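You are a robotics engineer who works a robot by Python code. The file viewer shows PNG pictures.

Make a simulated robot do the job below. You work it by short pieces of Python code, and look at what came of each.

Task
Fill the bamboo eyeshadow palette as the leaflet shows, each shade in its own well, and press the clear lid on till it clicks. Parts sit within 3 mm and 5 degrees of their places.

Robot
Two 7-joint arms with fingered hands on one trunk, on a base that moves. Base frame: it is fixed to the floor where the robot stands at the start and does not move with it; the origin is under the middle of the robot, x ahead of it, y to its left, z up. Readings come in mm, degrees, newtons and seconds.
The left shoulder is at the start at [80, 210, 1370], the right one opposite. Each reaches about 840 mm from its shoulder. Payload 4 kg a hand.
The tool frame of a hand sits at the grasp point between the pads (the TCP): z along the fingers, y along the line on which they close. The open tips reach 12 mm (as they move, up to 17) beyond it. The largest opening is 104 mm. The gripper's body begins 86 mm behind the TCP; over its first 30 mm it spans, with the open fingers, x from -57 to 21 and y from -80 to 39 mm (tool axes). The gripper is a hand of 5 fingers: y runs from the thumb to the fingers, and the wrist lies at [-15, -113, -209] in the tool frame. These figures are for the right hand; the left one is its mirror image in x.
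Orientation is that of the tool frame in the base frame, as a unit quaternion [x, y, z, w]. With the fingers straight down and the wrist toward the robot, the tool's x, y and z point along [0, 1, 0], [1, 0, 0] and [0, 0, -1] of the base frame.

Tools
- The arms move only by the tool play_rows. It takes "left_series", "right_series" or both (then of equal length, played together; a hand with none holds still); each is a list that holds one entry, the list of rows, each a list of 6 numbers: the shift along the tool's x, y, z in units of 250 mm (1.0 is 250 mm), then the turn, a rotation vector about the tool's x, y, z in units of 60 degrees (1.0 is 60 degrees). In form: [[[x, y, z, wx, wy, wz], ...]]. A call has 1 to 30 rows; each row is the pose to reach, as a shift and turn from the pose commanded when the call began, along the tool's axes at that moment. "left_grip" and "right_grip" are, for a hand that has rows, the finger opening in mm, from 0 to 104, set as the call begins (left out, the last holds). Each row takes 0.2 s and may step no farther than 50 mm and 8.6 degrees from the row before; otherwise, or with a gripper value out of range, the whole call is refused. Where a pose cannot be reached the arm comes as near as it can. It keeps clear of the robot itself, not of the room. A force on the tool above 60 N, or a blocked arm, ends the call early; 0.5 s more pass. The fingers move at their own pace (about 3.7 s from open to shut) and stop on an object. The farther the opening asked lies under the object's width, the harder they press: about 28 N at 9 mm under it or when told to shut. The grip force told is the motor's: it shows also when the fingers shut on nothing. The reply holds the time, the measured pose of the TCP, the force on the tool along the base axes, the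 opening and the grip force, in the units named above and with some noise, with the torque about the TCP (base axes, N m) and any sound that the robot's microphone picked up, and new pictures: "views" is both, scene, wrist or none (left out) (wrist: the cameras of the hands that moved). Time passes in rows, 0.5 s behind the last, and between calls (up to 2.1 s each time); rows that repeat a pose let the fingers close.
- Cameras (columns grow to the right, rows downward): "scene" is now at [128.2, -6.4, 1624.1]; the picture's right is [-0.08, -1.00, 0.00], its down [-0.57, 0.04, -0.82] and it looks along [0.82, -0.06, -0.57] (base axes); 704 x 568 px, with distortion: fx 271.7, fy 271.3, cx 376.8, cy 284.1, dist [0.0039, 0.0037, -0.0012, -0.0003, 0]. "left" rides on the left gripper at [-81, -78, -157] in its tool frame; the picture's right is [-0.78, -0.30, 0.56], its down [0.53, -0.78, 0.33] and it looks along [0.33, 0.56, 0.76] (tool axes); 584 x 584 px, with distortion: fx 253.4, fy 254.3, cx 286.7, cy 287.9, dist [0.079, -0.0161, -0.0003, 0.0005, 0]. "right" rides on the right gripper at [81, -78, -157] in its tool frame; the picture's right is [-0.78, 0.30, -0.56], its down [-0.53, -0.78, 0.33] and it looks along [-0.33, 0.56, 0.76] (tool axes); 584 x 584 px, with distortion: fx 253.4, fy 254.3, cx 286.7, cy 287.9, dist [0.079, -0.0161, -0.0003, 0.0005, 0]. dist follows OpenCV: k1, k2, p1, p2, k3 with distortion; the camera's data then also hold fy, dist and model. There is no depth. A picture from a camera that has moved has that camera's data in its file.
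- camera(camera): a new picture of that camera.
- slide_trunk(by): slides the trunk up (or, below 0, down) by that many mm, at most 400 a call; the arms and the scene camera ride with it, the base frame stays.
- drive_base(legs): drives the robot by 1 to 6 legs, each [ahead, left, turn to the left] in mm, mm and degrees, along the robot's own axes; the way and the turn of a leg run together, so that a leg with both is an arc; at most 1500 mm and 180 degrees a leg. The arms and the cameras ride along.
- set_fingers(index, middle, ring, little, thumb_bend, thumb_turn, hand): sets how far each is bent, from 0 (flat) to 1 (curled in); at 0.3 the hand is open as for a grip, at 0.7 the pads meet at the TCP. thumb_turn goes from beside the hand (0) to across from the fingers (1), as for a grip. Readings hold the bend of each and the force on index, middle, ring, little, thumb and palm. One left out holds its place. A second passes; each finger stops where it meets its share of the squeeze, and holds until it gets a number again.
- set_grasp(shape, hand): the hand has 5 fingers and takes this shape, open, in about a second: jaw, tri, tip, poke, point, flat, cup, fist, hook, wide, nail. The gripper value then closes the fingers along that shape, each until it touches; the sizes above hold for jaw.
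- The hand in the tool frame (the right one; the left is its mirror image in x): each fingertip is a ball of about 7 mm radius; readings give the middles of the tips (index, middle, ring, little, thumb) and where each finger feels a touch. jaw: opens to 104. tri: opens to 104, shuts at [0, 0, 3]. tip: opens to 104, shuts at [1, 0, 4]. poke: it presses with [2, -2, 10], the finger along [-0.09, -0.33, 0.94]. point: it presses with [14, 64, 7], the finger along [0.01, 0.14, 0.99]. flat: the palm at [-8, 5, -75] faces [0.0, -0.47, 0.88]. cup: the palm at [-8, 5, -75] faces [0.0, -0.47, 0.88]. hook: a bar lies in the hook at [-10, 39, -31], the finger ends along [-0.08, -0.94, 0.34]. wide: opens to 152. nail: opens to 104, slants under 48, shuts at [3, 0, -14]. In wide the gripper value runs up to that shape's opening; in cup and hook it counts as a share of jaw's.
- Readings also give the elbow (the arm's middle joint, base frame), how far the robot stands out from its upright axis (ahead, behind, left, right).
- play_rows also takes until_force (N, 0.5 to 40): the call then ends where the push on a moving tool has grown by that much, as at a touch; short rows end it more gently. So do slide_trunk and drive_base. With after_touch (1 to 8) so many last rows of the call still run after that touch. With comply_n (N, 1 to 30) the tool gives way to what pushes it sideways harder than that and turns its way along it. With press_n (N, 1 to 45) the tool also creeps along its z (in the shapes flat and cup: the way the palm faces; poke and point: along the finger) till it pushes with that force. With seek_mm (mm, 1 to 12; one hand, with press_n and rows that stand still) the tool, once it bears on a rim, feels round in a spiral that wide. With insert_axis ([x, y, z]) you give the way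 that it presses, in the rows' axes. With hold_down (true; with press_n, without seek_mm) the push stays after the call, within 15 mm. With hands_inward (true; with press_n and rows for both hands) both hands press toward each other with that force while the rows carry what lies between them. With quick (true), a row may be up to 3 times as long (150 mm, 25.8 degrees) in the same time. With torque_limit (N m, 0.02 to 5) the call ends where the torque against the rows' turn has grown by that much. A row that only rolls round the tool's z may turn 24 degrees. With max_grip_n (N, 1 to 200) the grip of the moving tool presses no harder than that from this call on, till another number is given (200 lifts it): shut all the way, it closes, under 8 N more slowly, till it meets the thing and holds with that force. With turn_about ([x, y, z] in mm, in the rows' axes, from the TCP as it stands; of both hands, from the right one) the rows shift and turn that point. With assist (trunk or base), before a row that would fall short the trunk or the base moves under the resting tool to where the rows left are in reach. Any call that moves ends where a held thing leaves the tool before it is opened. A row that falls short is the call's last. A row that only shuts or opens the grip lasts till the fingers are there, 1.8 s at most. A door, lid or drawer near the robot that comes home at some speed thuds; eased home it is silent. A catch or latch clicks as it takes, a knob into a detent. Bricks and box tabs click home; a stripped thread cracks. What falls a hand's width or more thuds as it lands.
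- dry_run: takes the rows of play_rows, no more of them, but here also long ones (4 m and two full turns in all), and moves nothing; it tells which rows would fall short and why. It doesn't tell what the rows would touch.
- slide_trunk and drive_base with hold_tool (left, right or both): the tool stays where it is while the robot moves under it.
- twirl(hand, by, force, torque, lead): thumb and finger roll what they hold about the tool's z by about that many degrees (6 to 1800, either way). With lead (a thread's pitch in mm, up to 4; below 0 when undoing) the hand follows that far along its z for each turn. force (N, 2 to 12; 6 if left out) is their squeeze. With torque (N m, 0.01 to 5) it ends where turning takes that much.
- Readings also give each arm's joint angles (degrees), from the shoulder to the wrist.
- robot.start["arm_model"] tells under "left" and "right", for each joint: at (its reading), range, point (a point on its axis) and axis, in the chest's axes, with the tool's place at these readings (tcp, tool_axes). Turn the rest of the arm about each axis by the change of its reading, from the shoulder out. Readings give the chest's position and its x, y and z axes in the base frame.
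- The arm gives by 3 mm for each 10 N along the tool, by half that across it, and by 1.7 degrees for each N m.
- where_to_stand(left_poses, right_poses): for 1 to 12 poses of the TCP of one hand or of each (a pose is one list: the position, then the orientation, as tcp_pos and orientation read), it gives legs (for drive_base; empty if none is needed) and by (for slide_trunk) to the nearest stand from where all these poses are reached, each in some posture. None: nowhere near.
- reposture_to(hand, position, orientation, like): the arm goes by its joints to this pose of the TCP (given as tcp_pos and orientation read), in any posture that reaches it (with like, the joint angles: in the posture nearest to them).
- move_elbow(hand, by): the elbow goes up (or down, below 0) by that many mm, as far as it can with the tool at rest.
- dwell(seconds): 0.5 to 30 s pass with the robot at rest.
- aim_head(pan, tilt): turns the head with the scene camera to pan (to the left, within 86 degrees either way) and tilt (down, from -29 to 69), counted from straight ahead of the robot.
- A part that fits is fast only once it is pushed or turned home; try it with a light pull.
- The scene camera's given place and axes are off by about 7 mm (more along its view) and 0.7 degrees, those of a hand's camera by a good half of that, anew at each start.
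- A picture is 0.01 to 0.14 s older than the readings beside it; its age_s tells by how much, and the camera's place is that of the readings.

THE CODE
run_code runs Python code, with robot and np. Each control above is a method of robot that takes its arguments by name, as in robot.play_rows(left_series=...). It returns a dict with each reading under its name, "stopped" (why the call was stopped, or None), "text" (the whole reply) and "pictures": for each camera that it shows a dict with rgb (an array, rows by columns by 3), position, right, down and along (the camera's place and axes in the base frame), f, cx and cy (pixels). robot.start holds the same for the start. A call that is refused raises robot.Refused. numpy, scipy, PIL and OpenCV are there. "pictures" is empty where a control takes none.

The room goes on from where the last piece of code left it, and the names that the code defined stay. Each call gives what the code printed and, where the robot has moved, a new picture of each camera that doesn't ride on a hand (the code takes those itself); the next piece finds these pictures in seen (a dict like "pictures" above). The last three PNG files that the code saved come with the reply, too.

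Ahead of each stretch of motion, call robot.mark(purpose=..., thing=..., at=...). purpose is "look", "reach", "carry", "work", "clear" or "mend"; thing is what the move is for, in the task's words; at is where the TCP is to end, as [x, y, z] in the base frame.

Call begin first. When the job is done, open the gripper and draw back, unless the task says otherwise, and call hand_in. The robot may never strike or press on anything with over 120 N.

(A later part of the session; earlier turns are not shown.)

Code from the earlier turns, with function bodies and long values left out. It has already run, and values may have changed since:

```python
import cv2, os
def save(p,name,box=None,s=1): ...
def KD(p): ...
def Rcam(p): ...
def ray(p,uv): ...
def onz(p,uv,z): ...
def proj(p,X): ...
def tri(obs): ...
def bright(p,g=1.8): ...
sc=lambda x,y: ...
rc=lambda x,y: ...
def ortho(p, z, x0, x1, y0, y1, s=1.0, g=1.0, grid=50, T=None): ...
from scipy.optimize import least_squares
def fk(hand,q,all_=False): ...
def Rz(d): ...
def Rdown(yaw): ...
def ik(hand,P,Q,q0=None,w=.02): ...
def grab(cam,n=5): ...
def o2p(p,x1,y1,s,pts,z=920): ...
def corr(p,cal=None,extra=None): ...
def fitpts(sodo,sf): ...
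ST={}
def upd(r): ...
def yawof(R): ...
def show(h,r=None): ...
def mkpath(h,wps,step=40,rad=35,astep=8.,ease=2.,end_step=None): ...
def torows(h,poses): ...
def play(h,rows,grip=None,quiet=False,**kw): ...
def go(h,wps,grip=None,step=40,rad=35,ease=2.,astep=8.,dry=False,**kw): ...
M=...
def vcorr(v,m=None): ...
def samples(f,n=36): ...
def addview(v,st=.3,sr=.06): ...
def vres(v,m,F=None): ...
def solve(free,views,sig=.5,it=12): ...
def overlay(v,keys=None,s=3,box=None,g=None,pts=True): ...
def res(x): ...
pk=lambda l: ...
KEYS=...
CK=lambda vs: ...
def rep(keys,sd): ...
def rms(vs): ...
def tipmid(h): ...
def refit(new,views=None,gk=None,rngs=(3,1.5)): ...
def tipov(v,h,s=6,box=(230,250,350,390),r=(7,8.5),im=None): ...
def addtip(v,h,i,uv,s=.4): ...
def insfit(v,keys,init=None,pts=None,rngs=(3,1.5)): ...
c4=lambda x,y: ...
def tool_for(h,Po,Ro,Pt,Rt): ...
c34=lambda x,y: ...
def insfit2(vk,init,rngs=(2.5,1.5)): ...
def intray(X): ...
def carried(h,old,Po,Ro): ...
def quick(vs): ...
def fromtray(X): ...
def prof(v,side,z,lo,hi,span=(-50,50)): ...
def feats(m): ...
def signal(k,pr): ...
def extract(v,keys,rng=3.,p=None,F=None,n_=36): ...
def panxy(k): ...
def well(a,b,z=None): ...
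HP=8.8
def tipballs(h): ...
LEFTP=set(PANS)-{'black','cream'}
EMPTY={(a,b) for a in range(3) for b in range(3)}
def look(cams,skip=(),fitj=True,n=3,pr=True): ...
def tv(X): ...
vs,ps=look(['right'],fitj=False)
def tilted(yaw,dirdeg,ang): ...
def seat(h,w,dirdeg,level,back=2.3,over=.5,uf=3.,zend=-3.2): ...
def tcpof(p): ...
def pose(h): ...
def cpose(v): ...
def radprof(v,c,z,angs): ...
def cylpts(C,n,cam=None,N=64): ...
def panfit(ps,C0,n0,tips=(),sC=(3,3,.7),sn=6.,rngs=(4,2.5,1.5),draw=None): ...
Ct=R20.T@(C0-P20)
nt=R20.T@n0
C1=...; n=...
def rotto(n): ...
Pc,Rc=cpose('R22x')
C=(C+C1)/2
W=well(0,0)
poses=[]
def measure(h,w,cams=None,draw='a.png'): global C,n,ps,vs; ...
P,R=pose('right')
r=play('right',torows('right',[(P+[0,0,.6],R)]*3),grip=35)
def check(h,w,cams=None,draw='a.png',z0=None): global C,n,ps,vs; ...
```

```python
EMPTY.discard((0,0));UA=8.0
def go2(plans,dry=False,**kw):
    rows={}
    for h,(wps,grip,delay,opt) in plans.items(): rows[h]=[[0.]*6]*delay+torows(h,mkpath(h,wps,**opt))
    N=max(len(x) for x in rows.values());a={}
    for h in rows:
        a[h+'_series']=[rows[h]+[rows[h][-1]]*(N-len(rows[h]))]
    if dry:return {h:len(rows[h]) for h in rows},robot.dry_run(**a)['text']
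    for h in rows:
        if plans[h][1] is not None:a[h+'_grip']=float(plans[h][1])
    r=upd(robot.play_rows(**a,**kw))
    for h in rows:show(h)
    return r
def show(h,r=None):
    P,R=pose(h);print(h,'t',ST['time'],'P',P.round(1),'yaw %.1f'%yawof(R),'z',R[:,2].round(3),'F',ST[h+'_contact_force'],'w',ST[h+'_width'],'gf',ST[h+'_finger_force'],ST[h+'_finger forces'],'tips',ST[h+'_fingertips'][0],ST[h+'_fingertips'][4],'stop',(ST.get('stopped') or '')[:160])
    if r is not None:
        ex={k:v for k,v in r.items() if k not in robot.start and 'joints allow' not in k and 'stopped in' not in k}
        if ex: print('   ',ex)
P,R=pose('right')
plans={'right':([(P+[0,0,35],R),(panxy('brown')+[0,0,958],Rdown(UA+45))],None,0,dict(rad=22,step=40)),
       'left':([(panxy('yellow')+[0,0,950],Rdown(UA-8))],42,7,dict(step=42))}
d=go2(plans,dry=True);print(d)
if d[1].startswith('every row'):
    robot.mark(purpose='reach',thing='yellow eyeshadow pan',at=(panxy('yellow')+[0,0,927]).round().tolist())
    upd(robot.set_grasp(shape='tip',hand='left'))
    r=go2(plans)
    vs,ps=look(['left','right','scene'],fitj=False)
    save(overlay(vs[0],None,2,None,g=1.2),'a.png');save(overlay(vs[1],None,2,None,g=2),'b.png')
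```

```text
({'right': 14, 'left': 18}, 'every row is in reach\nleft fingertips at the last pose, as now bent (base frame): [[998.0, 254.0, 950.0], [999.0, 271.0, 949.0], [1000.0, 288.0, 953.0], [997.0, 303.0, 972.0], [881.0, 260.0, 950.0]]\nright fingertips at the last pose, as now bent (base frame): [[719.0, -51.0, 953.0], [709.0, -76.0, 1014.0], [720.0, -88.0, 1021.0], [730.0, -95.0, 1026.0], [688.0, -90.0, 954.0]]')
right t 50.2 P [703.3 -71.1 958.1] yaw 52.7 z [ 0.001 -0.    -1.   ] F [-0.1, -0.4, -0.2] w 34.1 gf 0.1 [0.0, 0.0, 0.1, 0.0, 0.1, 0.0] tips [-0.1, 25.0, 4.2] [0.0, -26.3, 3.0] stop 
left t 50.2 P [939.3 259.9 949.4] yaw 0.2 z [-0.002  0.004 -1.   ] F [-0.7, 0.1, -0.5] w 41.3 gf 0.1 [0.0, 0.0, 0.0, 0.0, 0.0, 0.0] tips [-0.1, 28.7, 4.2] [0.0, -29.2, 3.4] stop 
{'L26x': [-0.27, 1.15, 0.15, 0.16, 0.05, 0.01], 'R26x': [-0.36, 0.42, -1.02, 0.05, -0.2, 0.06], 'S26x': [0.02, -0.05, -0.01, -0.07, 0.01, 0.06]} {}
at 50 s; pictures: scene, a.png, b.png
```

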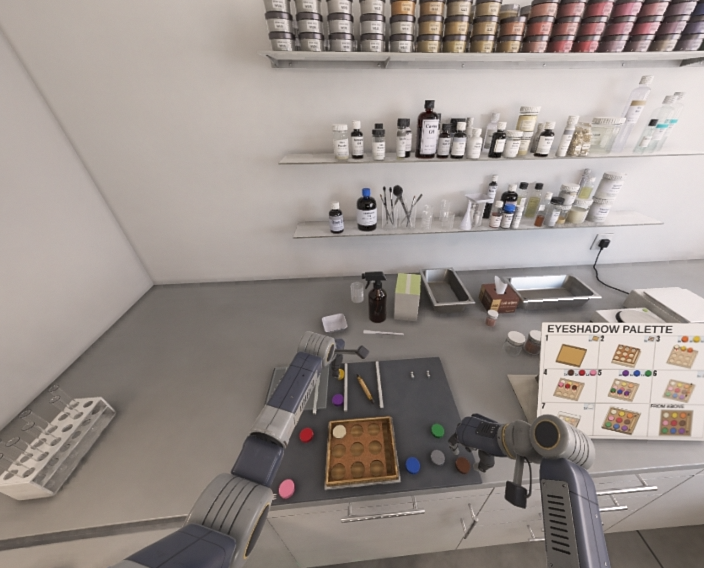

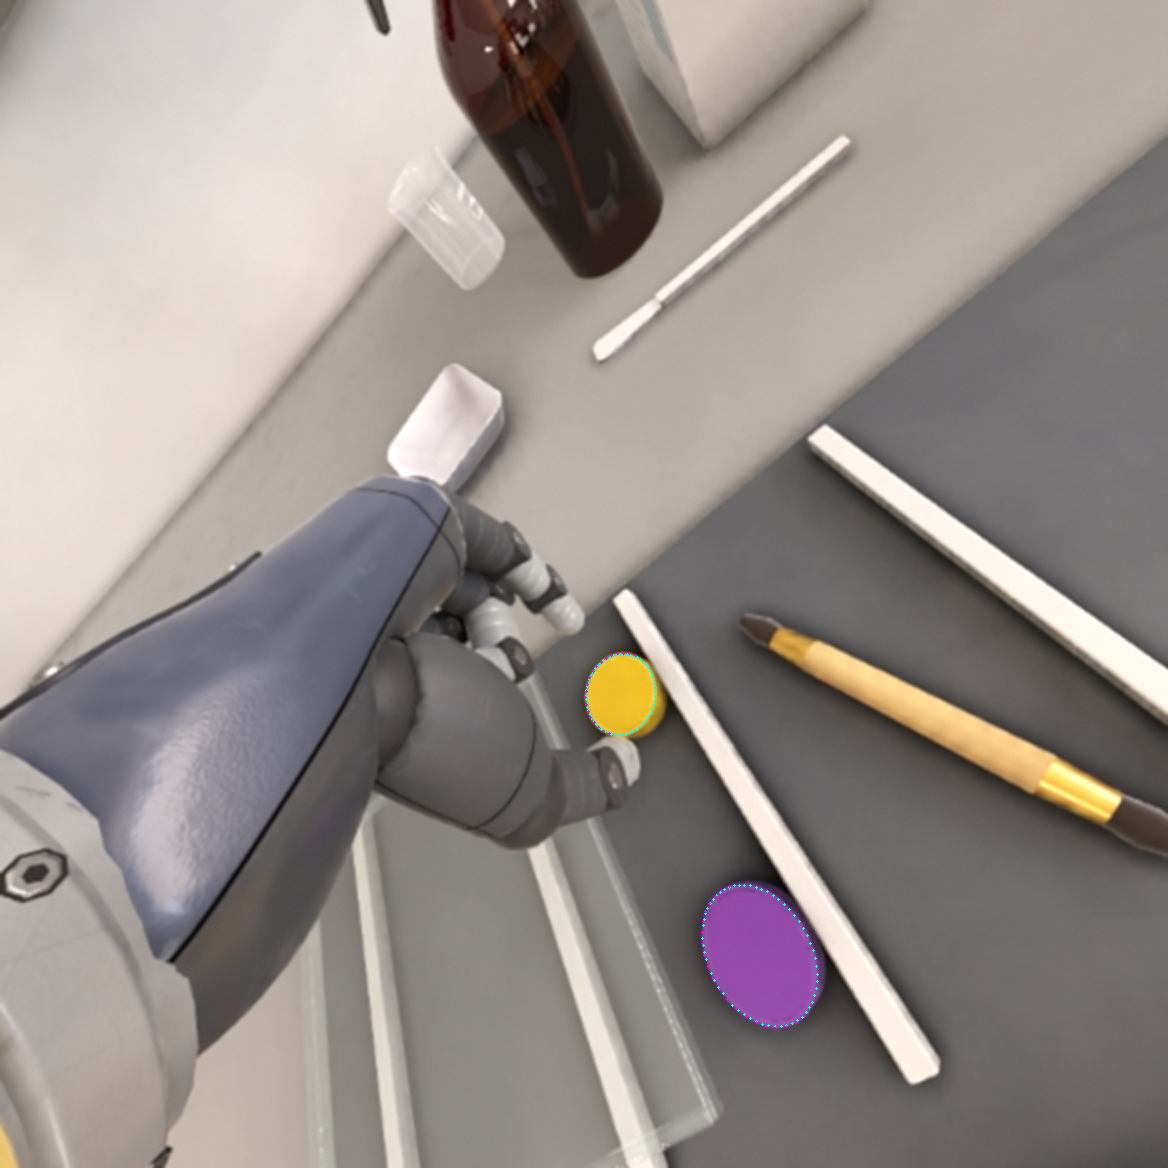

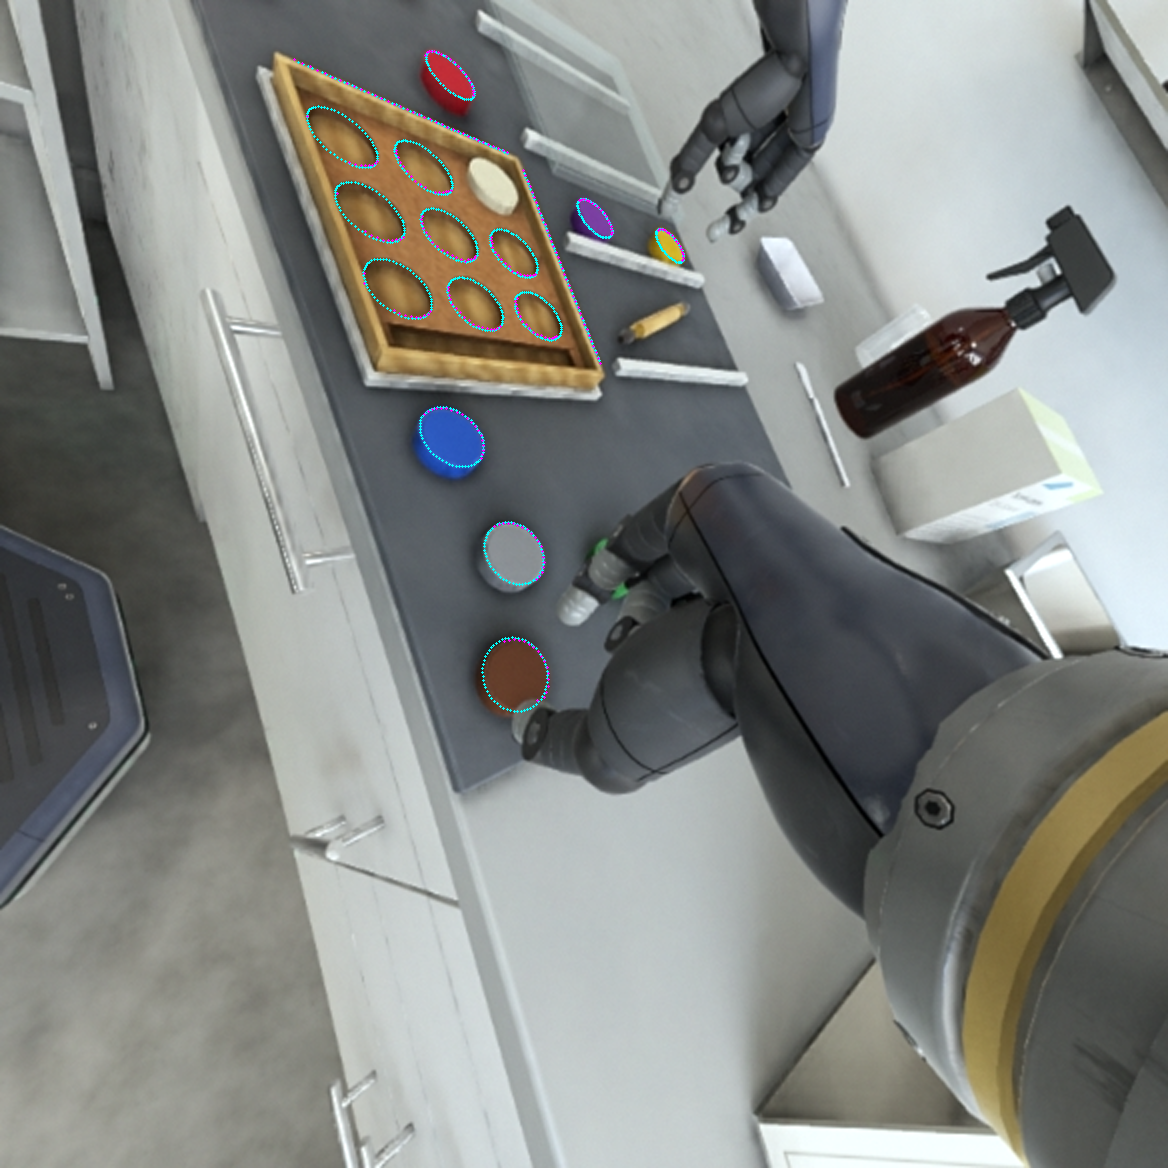

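```python
KEYS['L26x']=pk(['yellow','purple']);KEYS['R26x']=pk(['red','purple','yellow','blue','grey','brown']);KEYS['R21x']=pk(['red','purple','yellow'])
sd=refit(['L26x','R26x','R21x'],rngs=(1.5,));rep([k for k in M if k[:3] in('c_l','c_r') or k[:5] in('e_L26','e_R26')]+['jx','jy','jz','ja','ux','uy','ua','zp','zb','tz','yellow_x','yellow_y'],sd)
def pick(h,k,psi,off=0.,z=927.,wps=(),grip=None,**kw):
    global Ct,nt,C,n
    Rg=Rdown(UA+psi);Pg=panxy(k)-Rg@[off,-.8,0]+[0,0,z]
    robot.mark(purpose='reach',thing=k+' eyeshadow pan',at=Pg.round().tolist())
    r=go(h,list(wps)+[(Pg,Rg)],grip=grip,**(kw or dict(step=14)))
    if r['stopped'] or max(r[h+'_finger forces'])>1: print('touch before grip');return False
    P,R=pose(h);d=Pg-P;print('err',(-d).round(2))
    r=play(h,torows(h,[(P+d*.7,R)]*5),grip=0,max_grip_n=5)
    LEFTP.discard(k)
    vs,ps=look([h],fitj=False)
    C,n,q=panfit(ps,panxy(k)+[0,0,M['zb']],np.array([0,0,1.]),tipballs(h),sC=(3,3,.05),sn=.7,draw='a.png')
    P,R=cpose(vs[0]);Ct=R.T@(C-P);nt=R.T@n;print('in tool',Ct.round(2),np.degrees(nt[:2]).round(1),q,'moved',(C-panxy(k))[:2].round(2))
    return 22<r[h+'_width']<33 and r[h+'_finger_force']>3
print(pick('left','yellow',-8,off=2))
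```

```text
{'L26x': 0.05, 'R26x': 0.082, 'R21x': 0.108}
c_left0 -0.32(0.62), c_left1 -0.84(0.56), c_left2 9.09(0.68), c_left3 0.01(0.08), c_left4 0.05(0.06), c_left5 -0.17(0.06), c_right0 1.49(0.32), c_right1 5.27(0.33), c_right2 -1.80(0.50), c_right3 -0.03(0.05), c_right4 0.13(0.05), c_right5 0.35(0.05), e_L26x0 -0.14(0.41), e_L26x1 0.62(0.40), e_L26x2 0.00(0.41), e_L26x3 0.08(0.09), e_L26x4 0.02(0.09), e_L26x5 0.01(0.08), e_R26x0 -0.11(0.35), e_R26x1 0.49(0.33), e_R26x2 -0.36(0.37), e_R26x3 0.05(0.05), e_R26x4 -0.08(0.06), e_R26x5 -0.01(0.05), jx 724.80(0.27), jy 180.09(0.26), jz 916.15(0.45), ja 187.94(0.08), ux 726.48(0.29), uy 169.04(0.29), ua 7.94(0.10), zp 918.30(0.41), zb 909.48(0.45), tz 924.98(0.44), yellow_x 939.33(0.40), yellow_y 261.51(0.34)
left t 51.3 P [937.5 260.9 929.1] yaw -0.1 z [ 0.    -0.004 -1.   ] F [-0.2, 0.9, 0.5] w 41.3 gf 0.0 [0.1, 0.0, 0.0, 0.0, 0.0, 0.1] tips [-0.1, 28.7, 4.2] [0.0, -29.2, 3.4] stop 
err [-2.63  1.36  2.13]
left t 52.8 P [942.2 258.3 929.2] yaw -0.2 z [ 0.004 -0.004 -1.   ] F [-0.2, 1.0, 3.4] w 23.7 gf 4.9 [3.1, 0.0, 0.0, 0.0, 3.0, 0.0] tips [-0.8, 14.9, 3.5] [-0.6, -14.5, 1.8] stop 
    {'left_mean force': [0.12, 0.01, 1.04], 'left_touch': [[2.0, 14.1, 9.5], None, None, None, [1.2, -15.1, 10.1]], 'right_mean force': [-0.34, 0.25, -0.22]}
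{'L27x': [-0.0, 0.27, -0.07, 0.03, 0.0, -0.0]} {}
in tool [ 0.81 -2.54 19.63] [-0.3  0.3] (0.29, [16], 0.15) moved [ 0.44 -2.14]
True
at 53 s; pictures: scene, a.png
```

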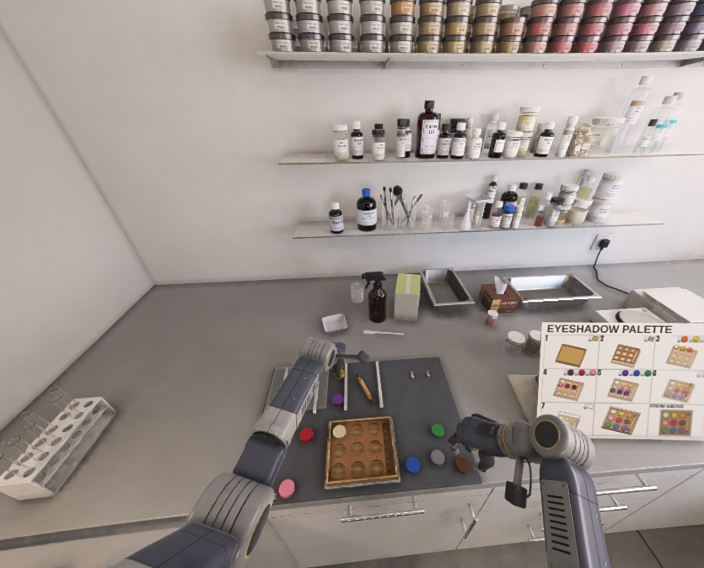

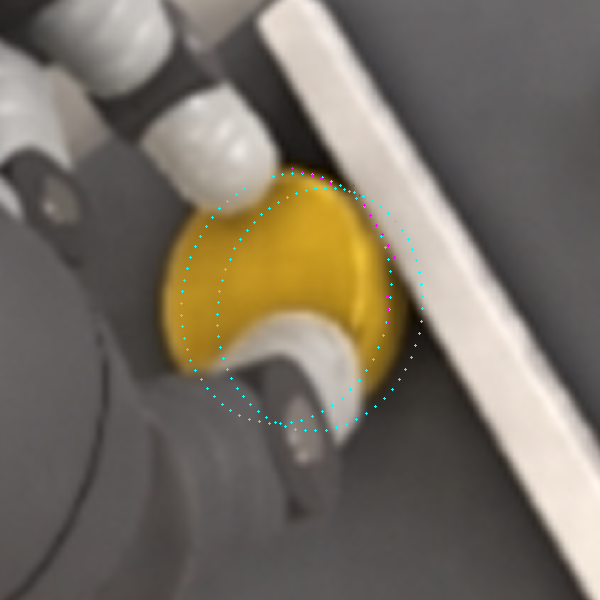

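```python
LEFTP.add('yellow')
Rg=Rdown(UA-8);Pg=panxy('yellow')-Rg@[1.5,-.8,0]+[0,0,926]
robot.mark(purpose='mend',thing='yellow eyeshadow pan',at=Pg.round().tolist())
P,R=pose('left')
r=play('left',torows('left',[(P,R),(P,R),(P,R),(Pg+[0,0,2.5],R),(Pg+[0,0,1],R)]),grip=41);print(Pg)
vs,ps=look(['left','right'],fitj=False)
C,n,q=panfit(ps,panxy('yellow')+[0,0,M['zb']],np.array([0,0,1.]),tipballs('left'),sC=(3,3,.05),sn=.7,draw='a.png');print(C,q)
```

```text
left t 54.9 P [939.7 261.8 924.4] yaw -0.2 z [-0.001 -0.003 -1.   ] F [0.2, -1.1, -0.4] w 42.6 gf 0.0 [0.1, 0.0, 0.0, 0.0, 0.0, 0.1] tips [0.0, 28.9, 4.8] [0.1, -29.3, 2.7] stop 
[940.13284928 260.01458645 926.        ]
{'L28x': [0.15, 0.13, -0.59, -0.02, 0.01, 0.01], 'R28x': [0.08, 0.24, -0.86, 0.09, -0.07, 0.08]} {}
[940.8675932  261.59491024 909.46545191] (0.12, [59, 30], 0.21)
at 55 s; pictures: scene, a.png
```

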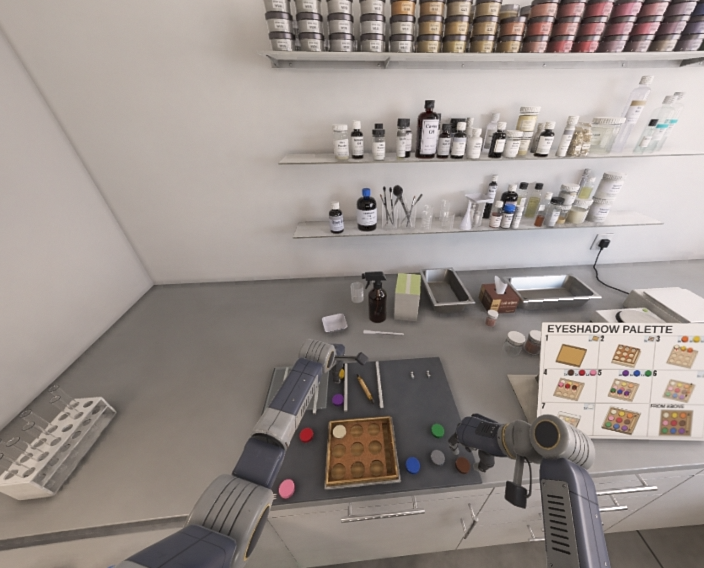

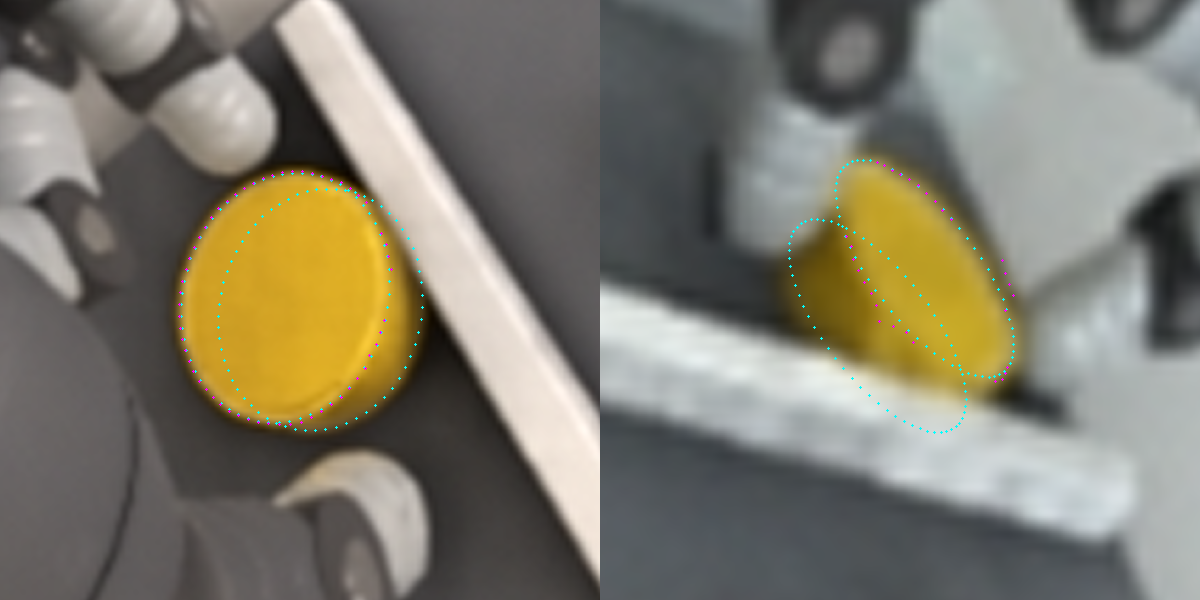

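```python
M['yellow_x'],M['yellow_y']=C[:2]
def close(h,k,d=(0,0,0),nrows=5):
    global Ct,nt,C,n
    P,R=pose(h);r=play(h,torows(h,[(P+np.array(d),R)]*nrows),grip=0,max_grip_n=5)
    LEFTP.discard(k)
    vs,ps=look([h],fitj=False)
    C,n,q=panfit(ps,panxy(k)+[0,0,M['zb']],np.array([0,0,1.]),tipballs(h),sC=(3,3,.05),sn=.7,draw='a.png',rngs=(5,3,2,1.5))
    P,R=cpose(vs[0]);Ct=R.T@(C-P);nt=R.T@n;print('in tool',Ct.round(2),np.degrees(nt[:2]).round(1),q,'moved',(C-panxy(k))[:2].round(2))
    return 24.5<r[h+'_width']<33 and r[h+'_finger_force']>3 and q[0]<.15 and r[h+'_contact_force'][2]<2
robot.mark(purpose='reach',thing='yellow eyeshadow pan',at=[941,261,925])
print(close('left','yellow',(1.3,-1.2,.8)))
```

```text
left t 56.3 P [940.1 258.9 926.1] yaw -0.2 z [ 0.    -0.004 -1.   ] F [0.4, 0.0, 2.5] w 24.6 gf 4.5 [4.1, 0.0, 0.0, 0.1, 4.3, 0.0] tips [0.6, 18.6, 3.8] [0.3, -22.9, 3.4] stop 
    {'left_mean force': [-0.18, 0.13, 0.18], 'left_touch': [[0.8, 14.5, 4.9], None, None, None, [-0.4, -17.6, 5.0]], 'right_mean force': [0.35, 0.02, -0.06]}
{'L29x': [0.73, 0.31, -0.24, 0.03, -0.09, -0.04]} {}
in tool [ 3.08 -1.6  16.57] [-0.8  0.4] (0.11, [29], 0.33) moved [-1.34  0.62]
False
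at 56 s; pictures: scene, a.png
```

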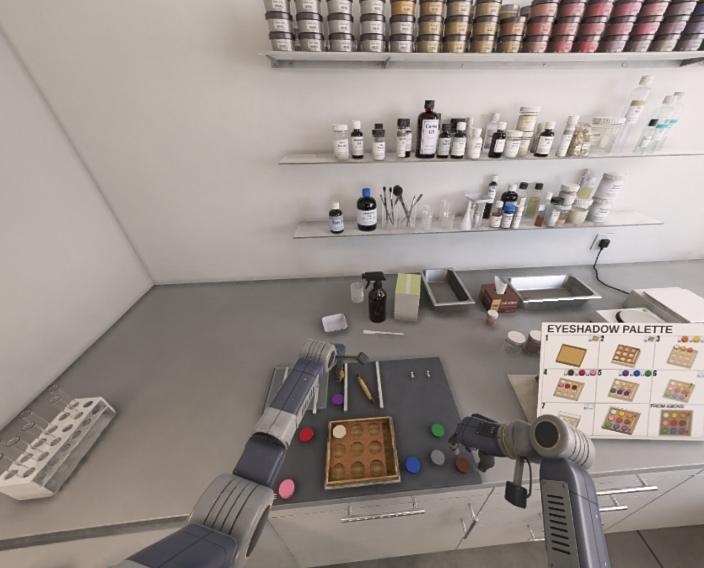

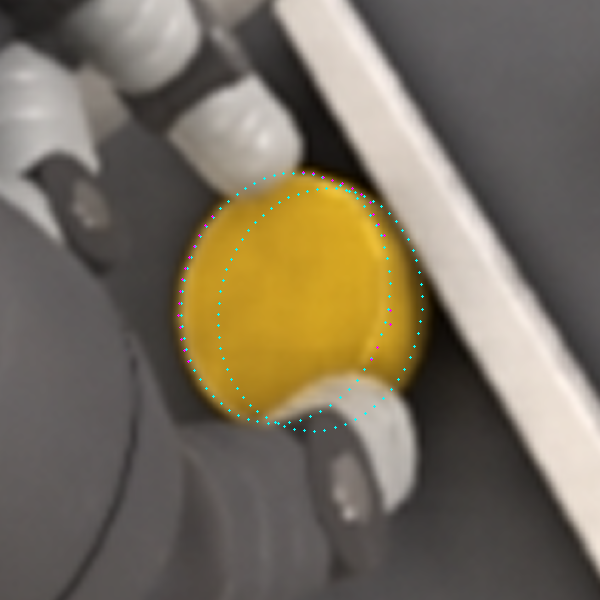

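```python
def carry(h,k,w,psi,tilt=5,back=2.,hz=6.5,dry=False):
    global DIRN
    P,R=pose(h);DIRN=UA+psi+90;dv=Rz(DIRN)@[1,0,0];Rt=tilted(UA+psi,DIRN,tilt);Pt=well(*w)+[0,0,hz]-back*dv-Rt@Ct
    wp=[(P+[0,0,38],R),(Pt+[0,0,24],Rt),(Pt,Rt)]
    if dry:return go(h,wp,dry=True,rad=20)
    robot.mark(purpose='carry',thing=k+' eyeshadow pan',at=(Pt-[0,0,hz+2]).round().tolist())
    r=go(h,wp,rad=20,step=34,ease=3);print('err',(pose(h)[0]-Pt).round(2))
    return r
r=carry('left','yellow',(0,1),-57)
measure('left',(0,1),['left','right'])
save(overlay(vs[0],None,2,None,g=1.2),'b.png')
```

```text
left t 58.9 P [766.2 182.2 941.1] yaw -49.4 z [-0.067 -0.052 -0.996] F [-0.9, -0.8, 0.9] w 20.0 gf 3.3 [2.5, 0.0, 0.0, 0.0, 2.7, 0.1] tips [-0.6, 13.8, 3.5] [-0.3, -20.2, 3.2] stop 
    {'left_touch': [[0.8, 9.1, 4.8], None, None, None, [4.5, -21.2, 10.5]]}
err [-0.48 -0.37  1.67]
{'L30x': [1.01, -0.28, -1.0, -0.05, 0.03, -0.04], 'R30x': [0.1, 0.42, -0.09, 0.08, 0.01, -0.0]} {'jx': 725.07, 'jy': 180.98, 'ja': 188.06, 'ux': 726.92, 'uy': 170.46, 'ua': 8.02}
rigid [-1.76 -2.89  7.13] [3.7 1.7] seen [-3.98 -0.06  7.07] tilt [3.4 6. ] (0.31, [20, 21], -0.0)
at 59 s; pictures: scene, a.png, b.png
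```

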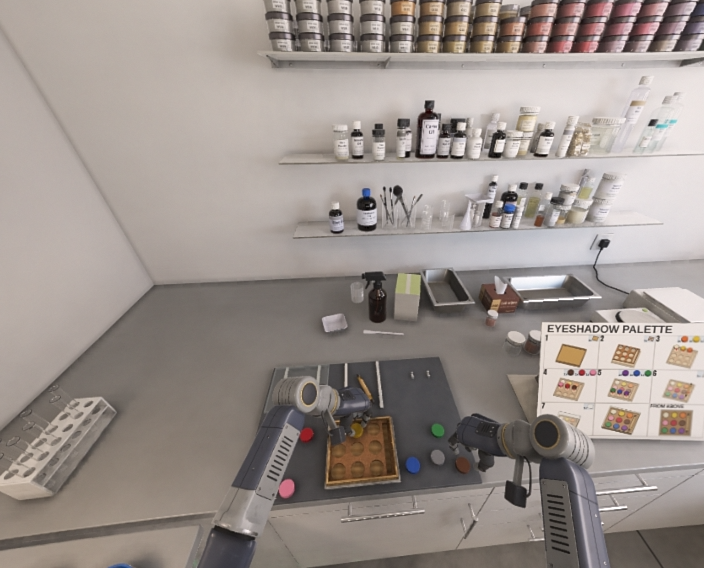

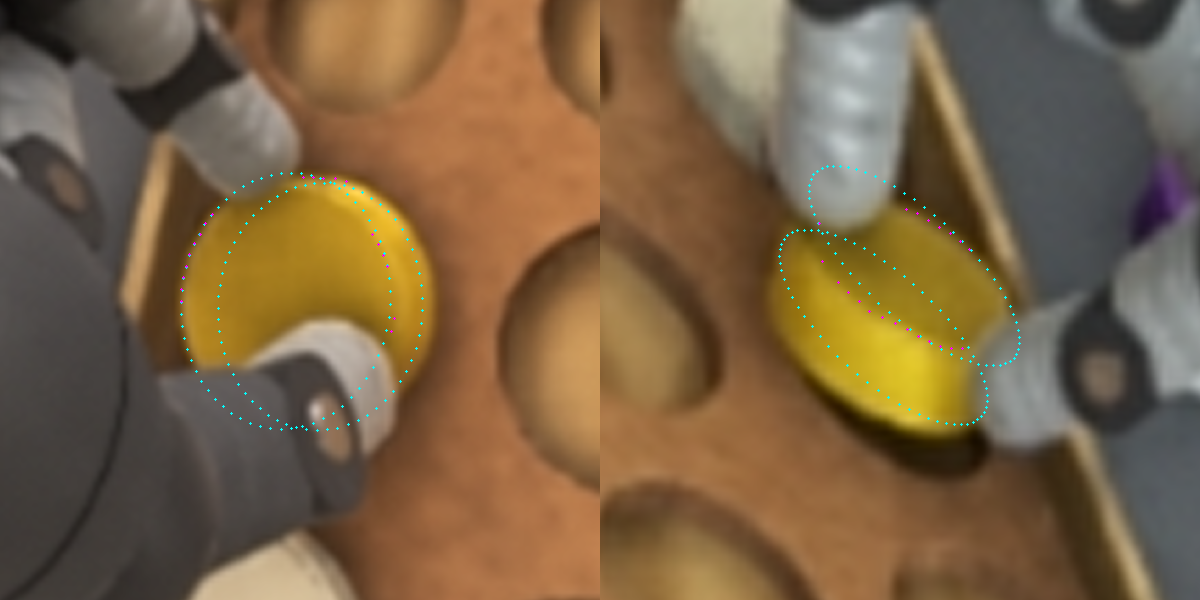

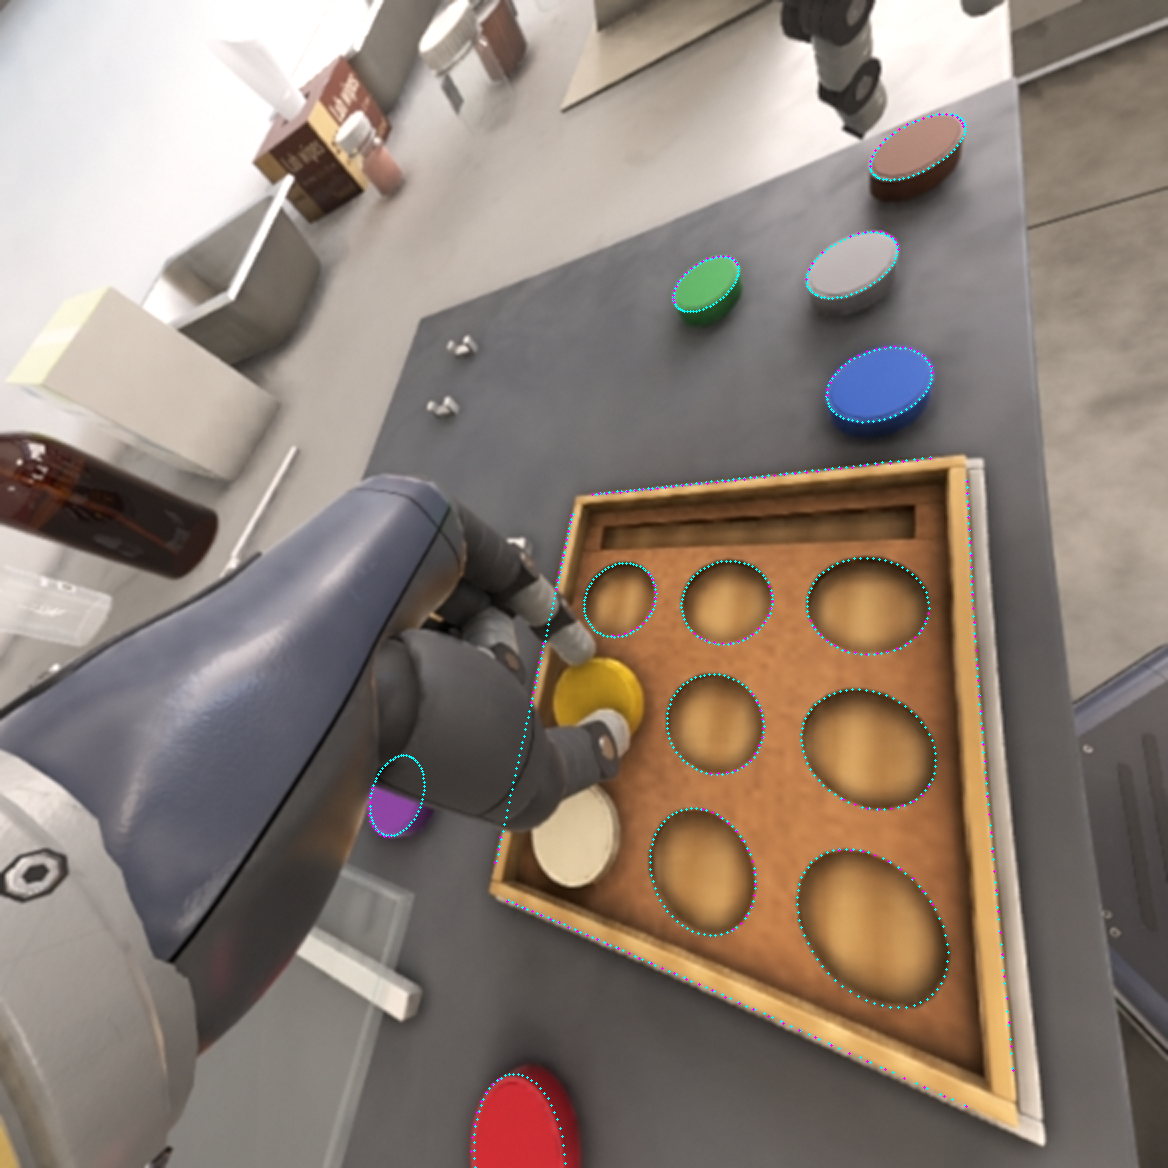

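```python
P,R=cpose(vs[0]);best=[]
for tl in(10,18,26):
    n0=R@np.array([0,-np.sin(np.radians(tl)),-np.cos(np.radians(tl))]);top=P+R@[2.5,-6.5,7]
    C,n,q=panfit(ps,top-HP*n0,n0,[(T,rr-1) for T,rr in tipballs('left')],sC=(4,4,4),sn=15,rngs=(4,3,2,1.5));print(tv(C-well(0,1)).round(2),np.degrees(np.arcsin(tv(n)[:2])).round(1),q);best.append((-sum(q[1]),q[0],C,n))
_,_,C,n=sorted(best,key=lambda b:b[1])[0]
C,n,q=panfit(ps,C,n,[(T,rr-1) for T,rr in tipballs('left')],sC=(4,4,4),sn=15,rngs=(2,1.5),draw='a.png');print(tv(C-well(0,1)).round(2),np.degrees(np.arcsin(tv(n)[:2])).round(1),q)
print('top in tool',(R.T@(C+HP*n-P)).round(1),(R.T@n).round(2))
X=cylpts(C,n)[0][64:];print('low',tv(X[np.argmin(X[:,2])]-well(0,1)).round(1))
```

```text
[-3.96 -0.78  6.51] [-3.9 12.3] (0.18, [22, 29], 0.12)
[-3.95 -0.78  6.51] [-4.  12.3] (0.17, [22, 29], 0.12)
[ 0.98 -4.75  8.29] [-10.9  18.5] (0.21, [15, 38], 0.28)
[-3.93 -0.75  6.48] [-3.7 12.2] (0.19, [21, 30], 0.12)
top in tool [ 2.2 -6.5  8.7] [-0.02 -0.22 -0.98]
low [-9.2 13.9  2.9]
at 59 s; pictures: a.png
```

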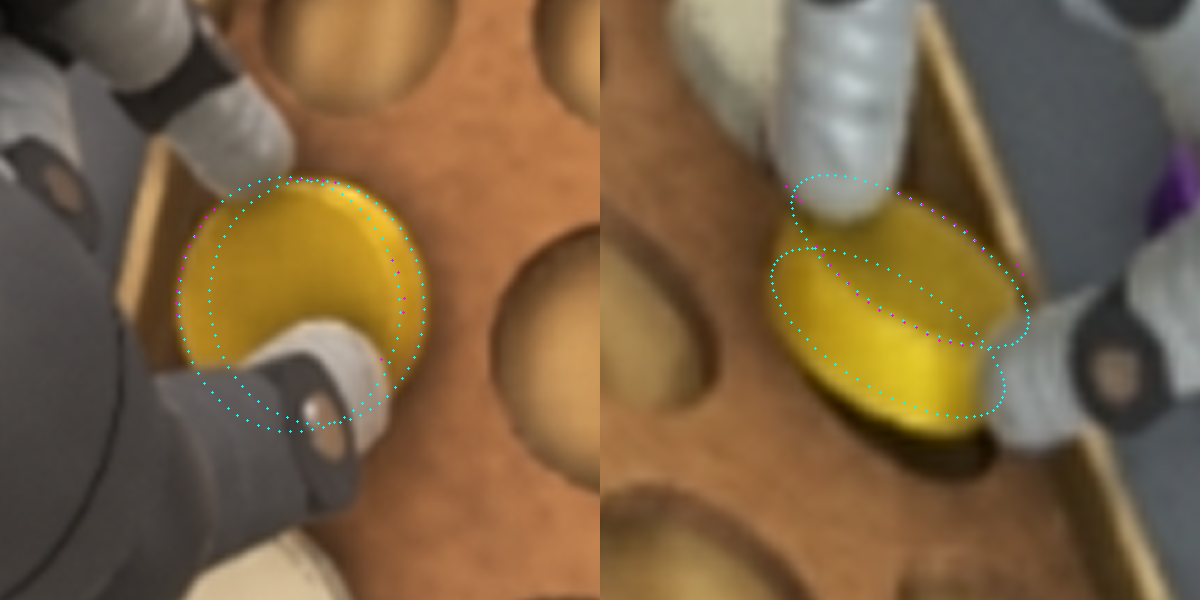

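```python
def crop(p,c,w,S,g):
    return cv2.warpAffine(bright(p,g),np.array([[S,0,w*S-S*c[0]],[0,S,w*S-S*c[1]]],float),(int(2*w*S),int(2*w*S)),flags=cv2.INTER_CUBIC)
cs=[proj(p,C+4*n)[0].round() for p in ps];print(cs)
save(crop(ps[0],cs[0],32,15,1.2),'a.png');save(crop(ps[1],cs[1],24,20,2.2),'b.png')
S=grab('scene',10);c=proj(vcorr(S),C)[0].round();save(crop(S,c,24,20,1.3),'c.png')
```

```text
[array([298., 350.]), array([258., 118.])]
at 59 s; pictures: a.png, b.png, c.png
```

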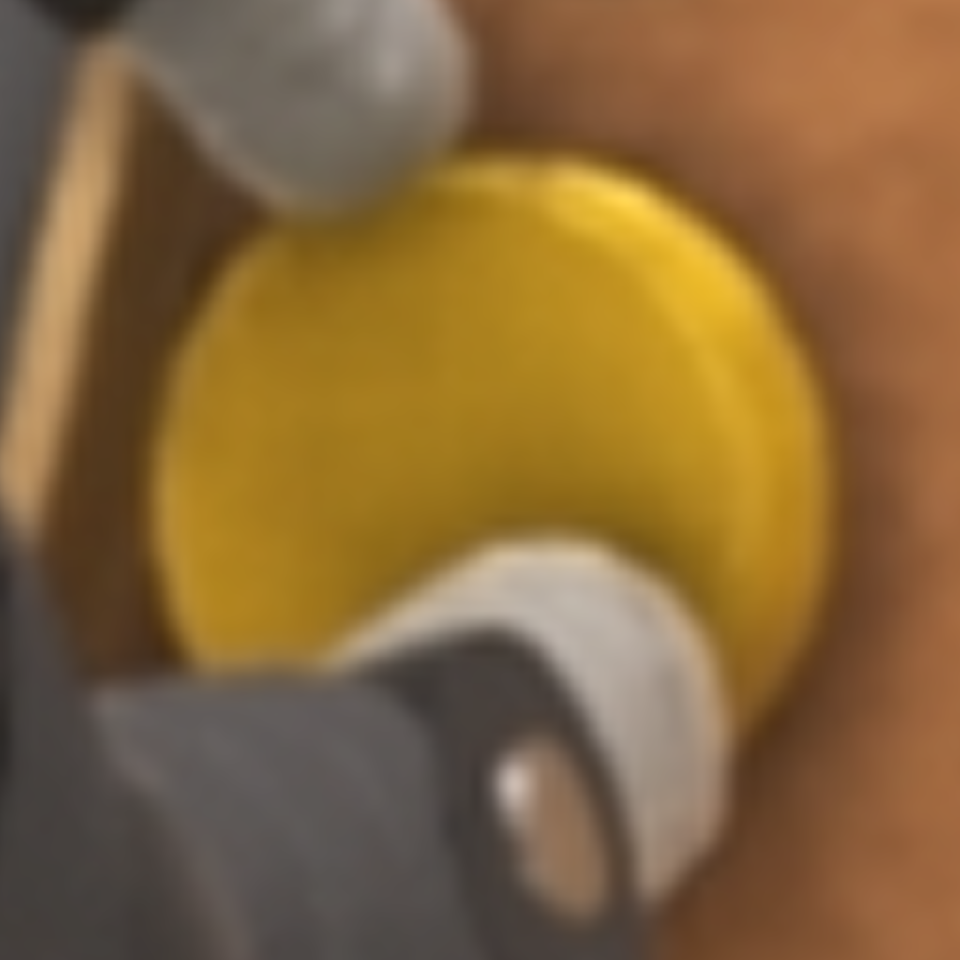

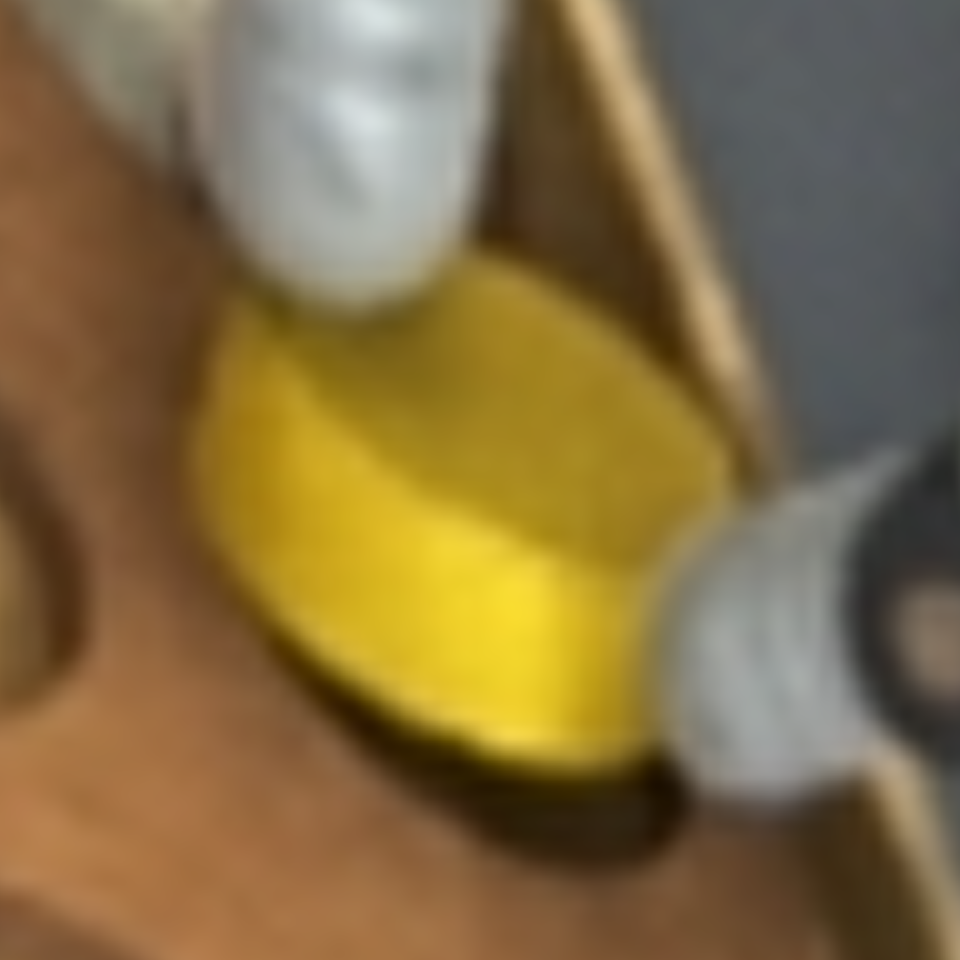

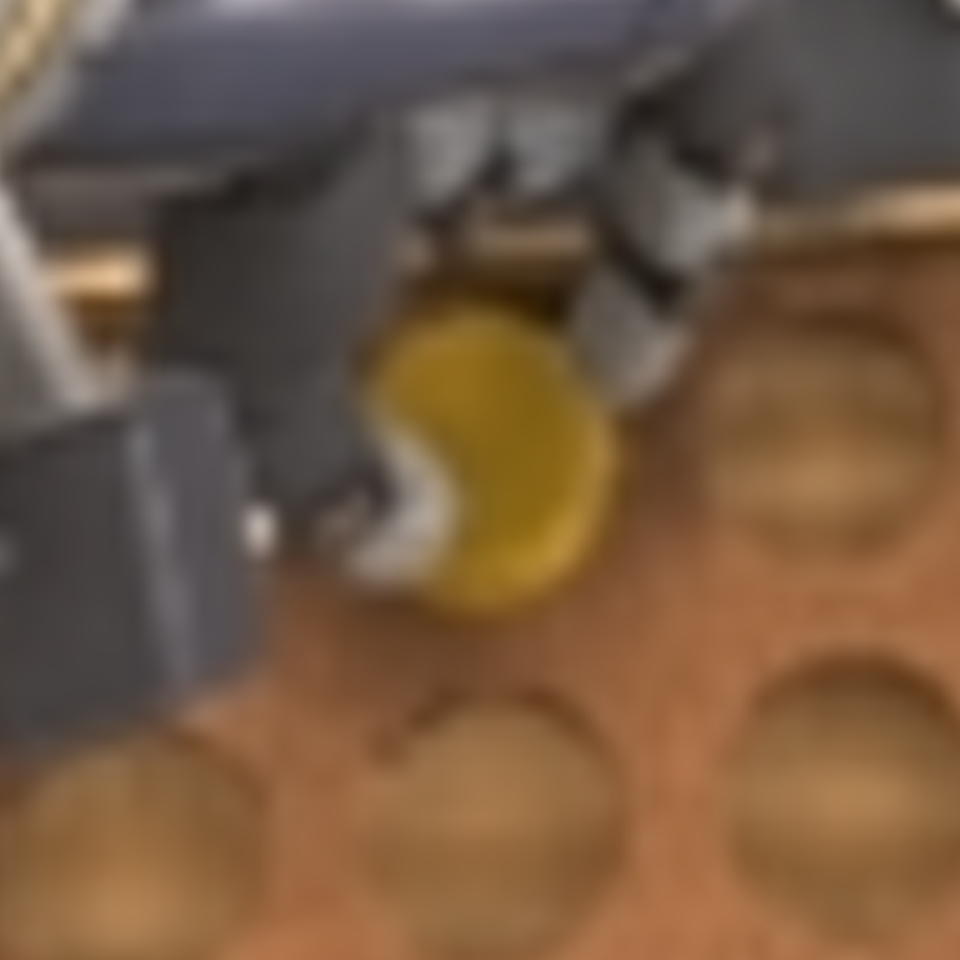

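```python
def cp(c,w,S,pts): return (np.array(pts,float)-w*S)/S+c
pS=vcorr(S)
ob=[(ps[0],0,cp(cs[0],32,15,[(255,245),(195,320),(158,440),(157,560),(185,645),(560,208),(650,265),(720,360),(765,480),(760,600)])),
    (ps[0],1,cp(cs[0],32,15,[(520,152),(620,170),(720,232),(790,330),(830,460),(822,590),(780,690)])),
    (ps[1],0,cp(cs[1],24,20,[(490,250),(580,300),(660,365),(730,450),(590,562),(510,535),(420,485),(340,415),(280,340)])),
    (ps[1],1,cp(cs[1],24,20,[(192,470),(225,560),(300,645),(400,715),(500,762),(590,772)]))]
def f(x):
    n=np.r_[x[3:5],1.];n/=np.linalg.norm(n);X,_=cylpts(x[:3],n,N=720);o=[]
    for p,b,Q in ob:
        U=proj(p,X[720*b:720*(b+1)]);T=np.roll(U,-1,0)-np.roll(U,1,0);T/=np.linalg.norm(T,axis=1)[:,None]
        for q in Q:
            i=np.argmin(((U-q)**2).sum(1));nn=np.array([T[i,1],-T[i,0]]);nn*=np.sign(nn@(U[i]-U.mean(0)));o.append((q-U[i])@nn-.2)
    return np.array(o)
s=least_squares(f,np.r_[C,n[:2]]);C=s.x[:3];n=np.r_[s.x[3:],1];n/=np.linalg.norm(n)
print(s.fun.round(1));print(tv(C-well(0,1)).round(2),np.degrees(np.arcsin(tv(n)[:2])).round(1))
X=cylpts(C,n)[0][64:];print('low',tv(X[np.argmin(X[:,2])]-well(0,1)).round(1))
print('top in tool',(R.T@(C+HP*n-P)).round(1),(R.T@n).round(2))
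for i in(0,4):print(tv(P+R@ST['left_fingertips'][i]-well(0,1)).round(1))
```

```text
[-0.2  0.2  0.2  0.4  0.2 -1.6 -1.  -0.6  0.3  0.4  0.7  0.8  0.8  0.6
  0.5  0.4  0.2  0.7  0.6  0.5  0.2 -1.  -0.9 -0.9 -1.1 -1.2  0.2  1.
  1.4  1.6  1.8  1.4]
[-3.54 -0.6   5.54] [-4.2 12.5]
low [-8.7 14.1  1.9]
top in tool [ 2.7 -6.5  9.6] [-0.03 -0.22 -0.97]
[  4.4 -17.3  20.4]
[-13.6  11.6  20.8]
at 59 s; pictures: none, as the robot has not moved
```

```python
def seat(h,w,seq,dirdeg=None,uf=4.,lev=None):
    # seq: (offset along the low side, height of the pan's bottom over the cork, share levelled)
    P,R=pose(h);Pc,Rc=cpose(vs[0]);W=well(*w);rv=rotto(n) if lev is None else lev
    dv=np.r_[n[:2],0]/np.linalg.norm(n[:2]) if dirdeg is None else Rz(dirdeg)@[1,0,0];poses=[]
    for s_,z,l in seq:
        dR=cv2.Rodrigues(rv*l)[0];poses.append((W+s_*dv+[0,0,z]+dR@(Pc-C)+(P-Pc),dR@R))
    return play(h,torows(h,poses),until_force=uf)
P,R=cpose(vs[0]);Ct=R.T@(C-P);nt=R.T@n
r=seat('left',(0,1),[(-1.8,5,0),(-1.8,3,0),(-1.3,1.3,.1),(0,.5,.25),(.5,-.3,.4),(.5,-1,.55)])
vs,ps=look(['left','right'],skip=[(0,1)]);P,R=cpose(vs[0]);print(tv(P+R@Ct-well(0,1)).round(2))
C,n,q=panfit(ps,P+R@Ct,R@nt,[(T,rr-1) for T,rr in tipballs('left')],sC=(4,4,2),sn=8,rngs=(3,2,1.5),draw='a.png');print(tv(C-well(0,1)).round(2),np.degrees(np.arcsin(tv(n)[:2])).round(1),q)
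```

```text
left t 60.5 P [771.9 183.7 932.3] yaw -49.0 z [-0.118  0.057 -0.991] F [0.1, -1.8, 1.1] w 20.7 gf 2.8 [4.3, 0.0, 0.1, 0.1, 2.6, 0.0] tips [-0.4, 15.0, 3.9] [-1.1, -19.0, 3.1] stop 
    {'left_touch': [[0.4, 11.3, 6.0], None, None, None, [3.1, -20.2, 11.4]]}
{'L31x': [0.66, -0.62, 0.16, -0.11, -0.0, -0.06], 'R31x': [0.08, 0.27, -0.12, 0.09, -0.0, -0.02]} {'jx': 725.31, 'jy': 181.34, 'ja': 188.04, 'ux': 727.1, 'uy': 170.8, 'ua': 8.0}
[ 1.    1.32 -1.32]
[-0.03 -0.28 -0.02] [-1.1  7. ] (0.17, [26, 30], 0.18)
at 61 s; pictures: scene, a.png
```

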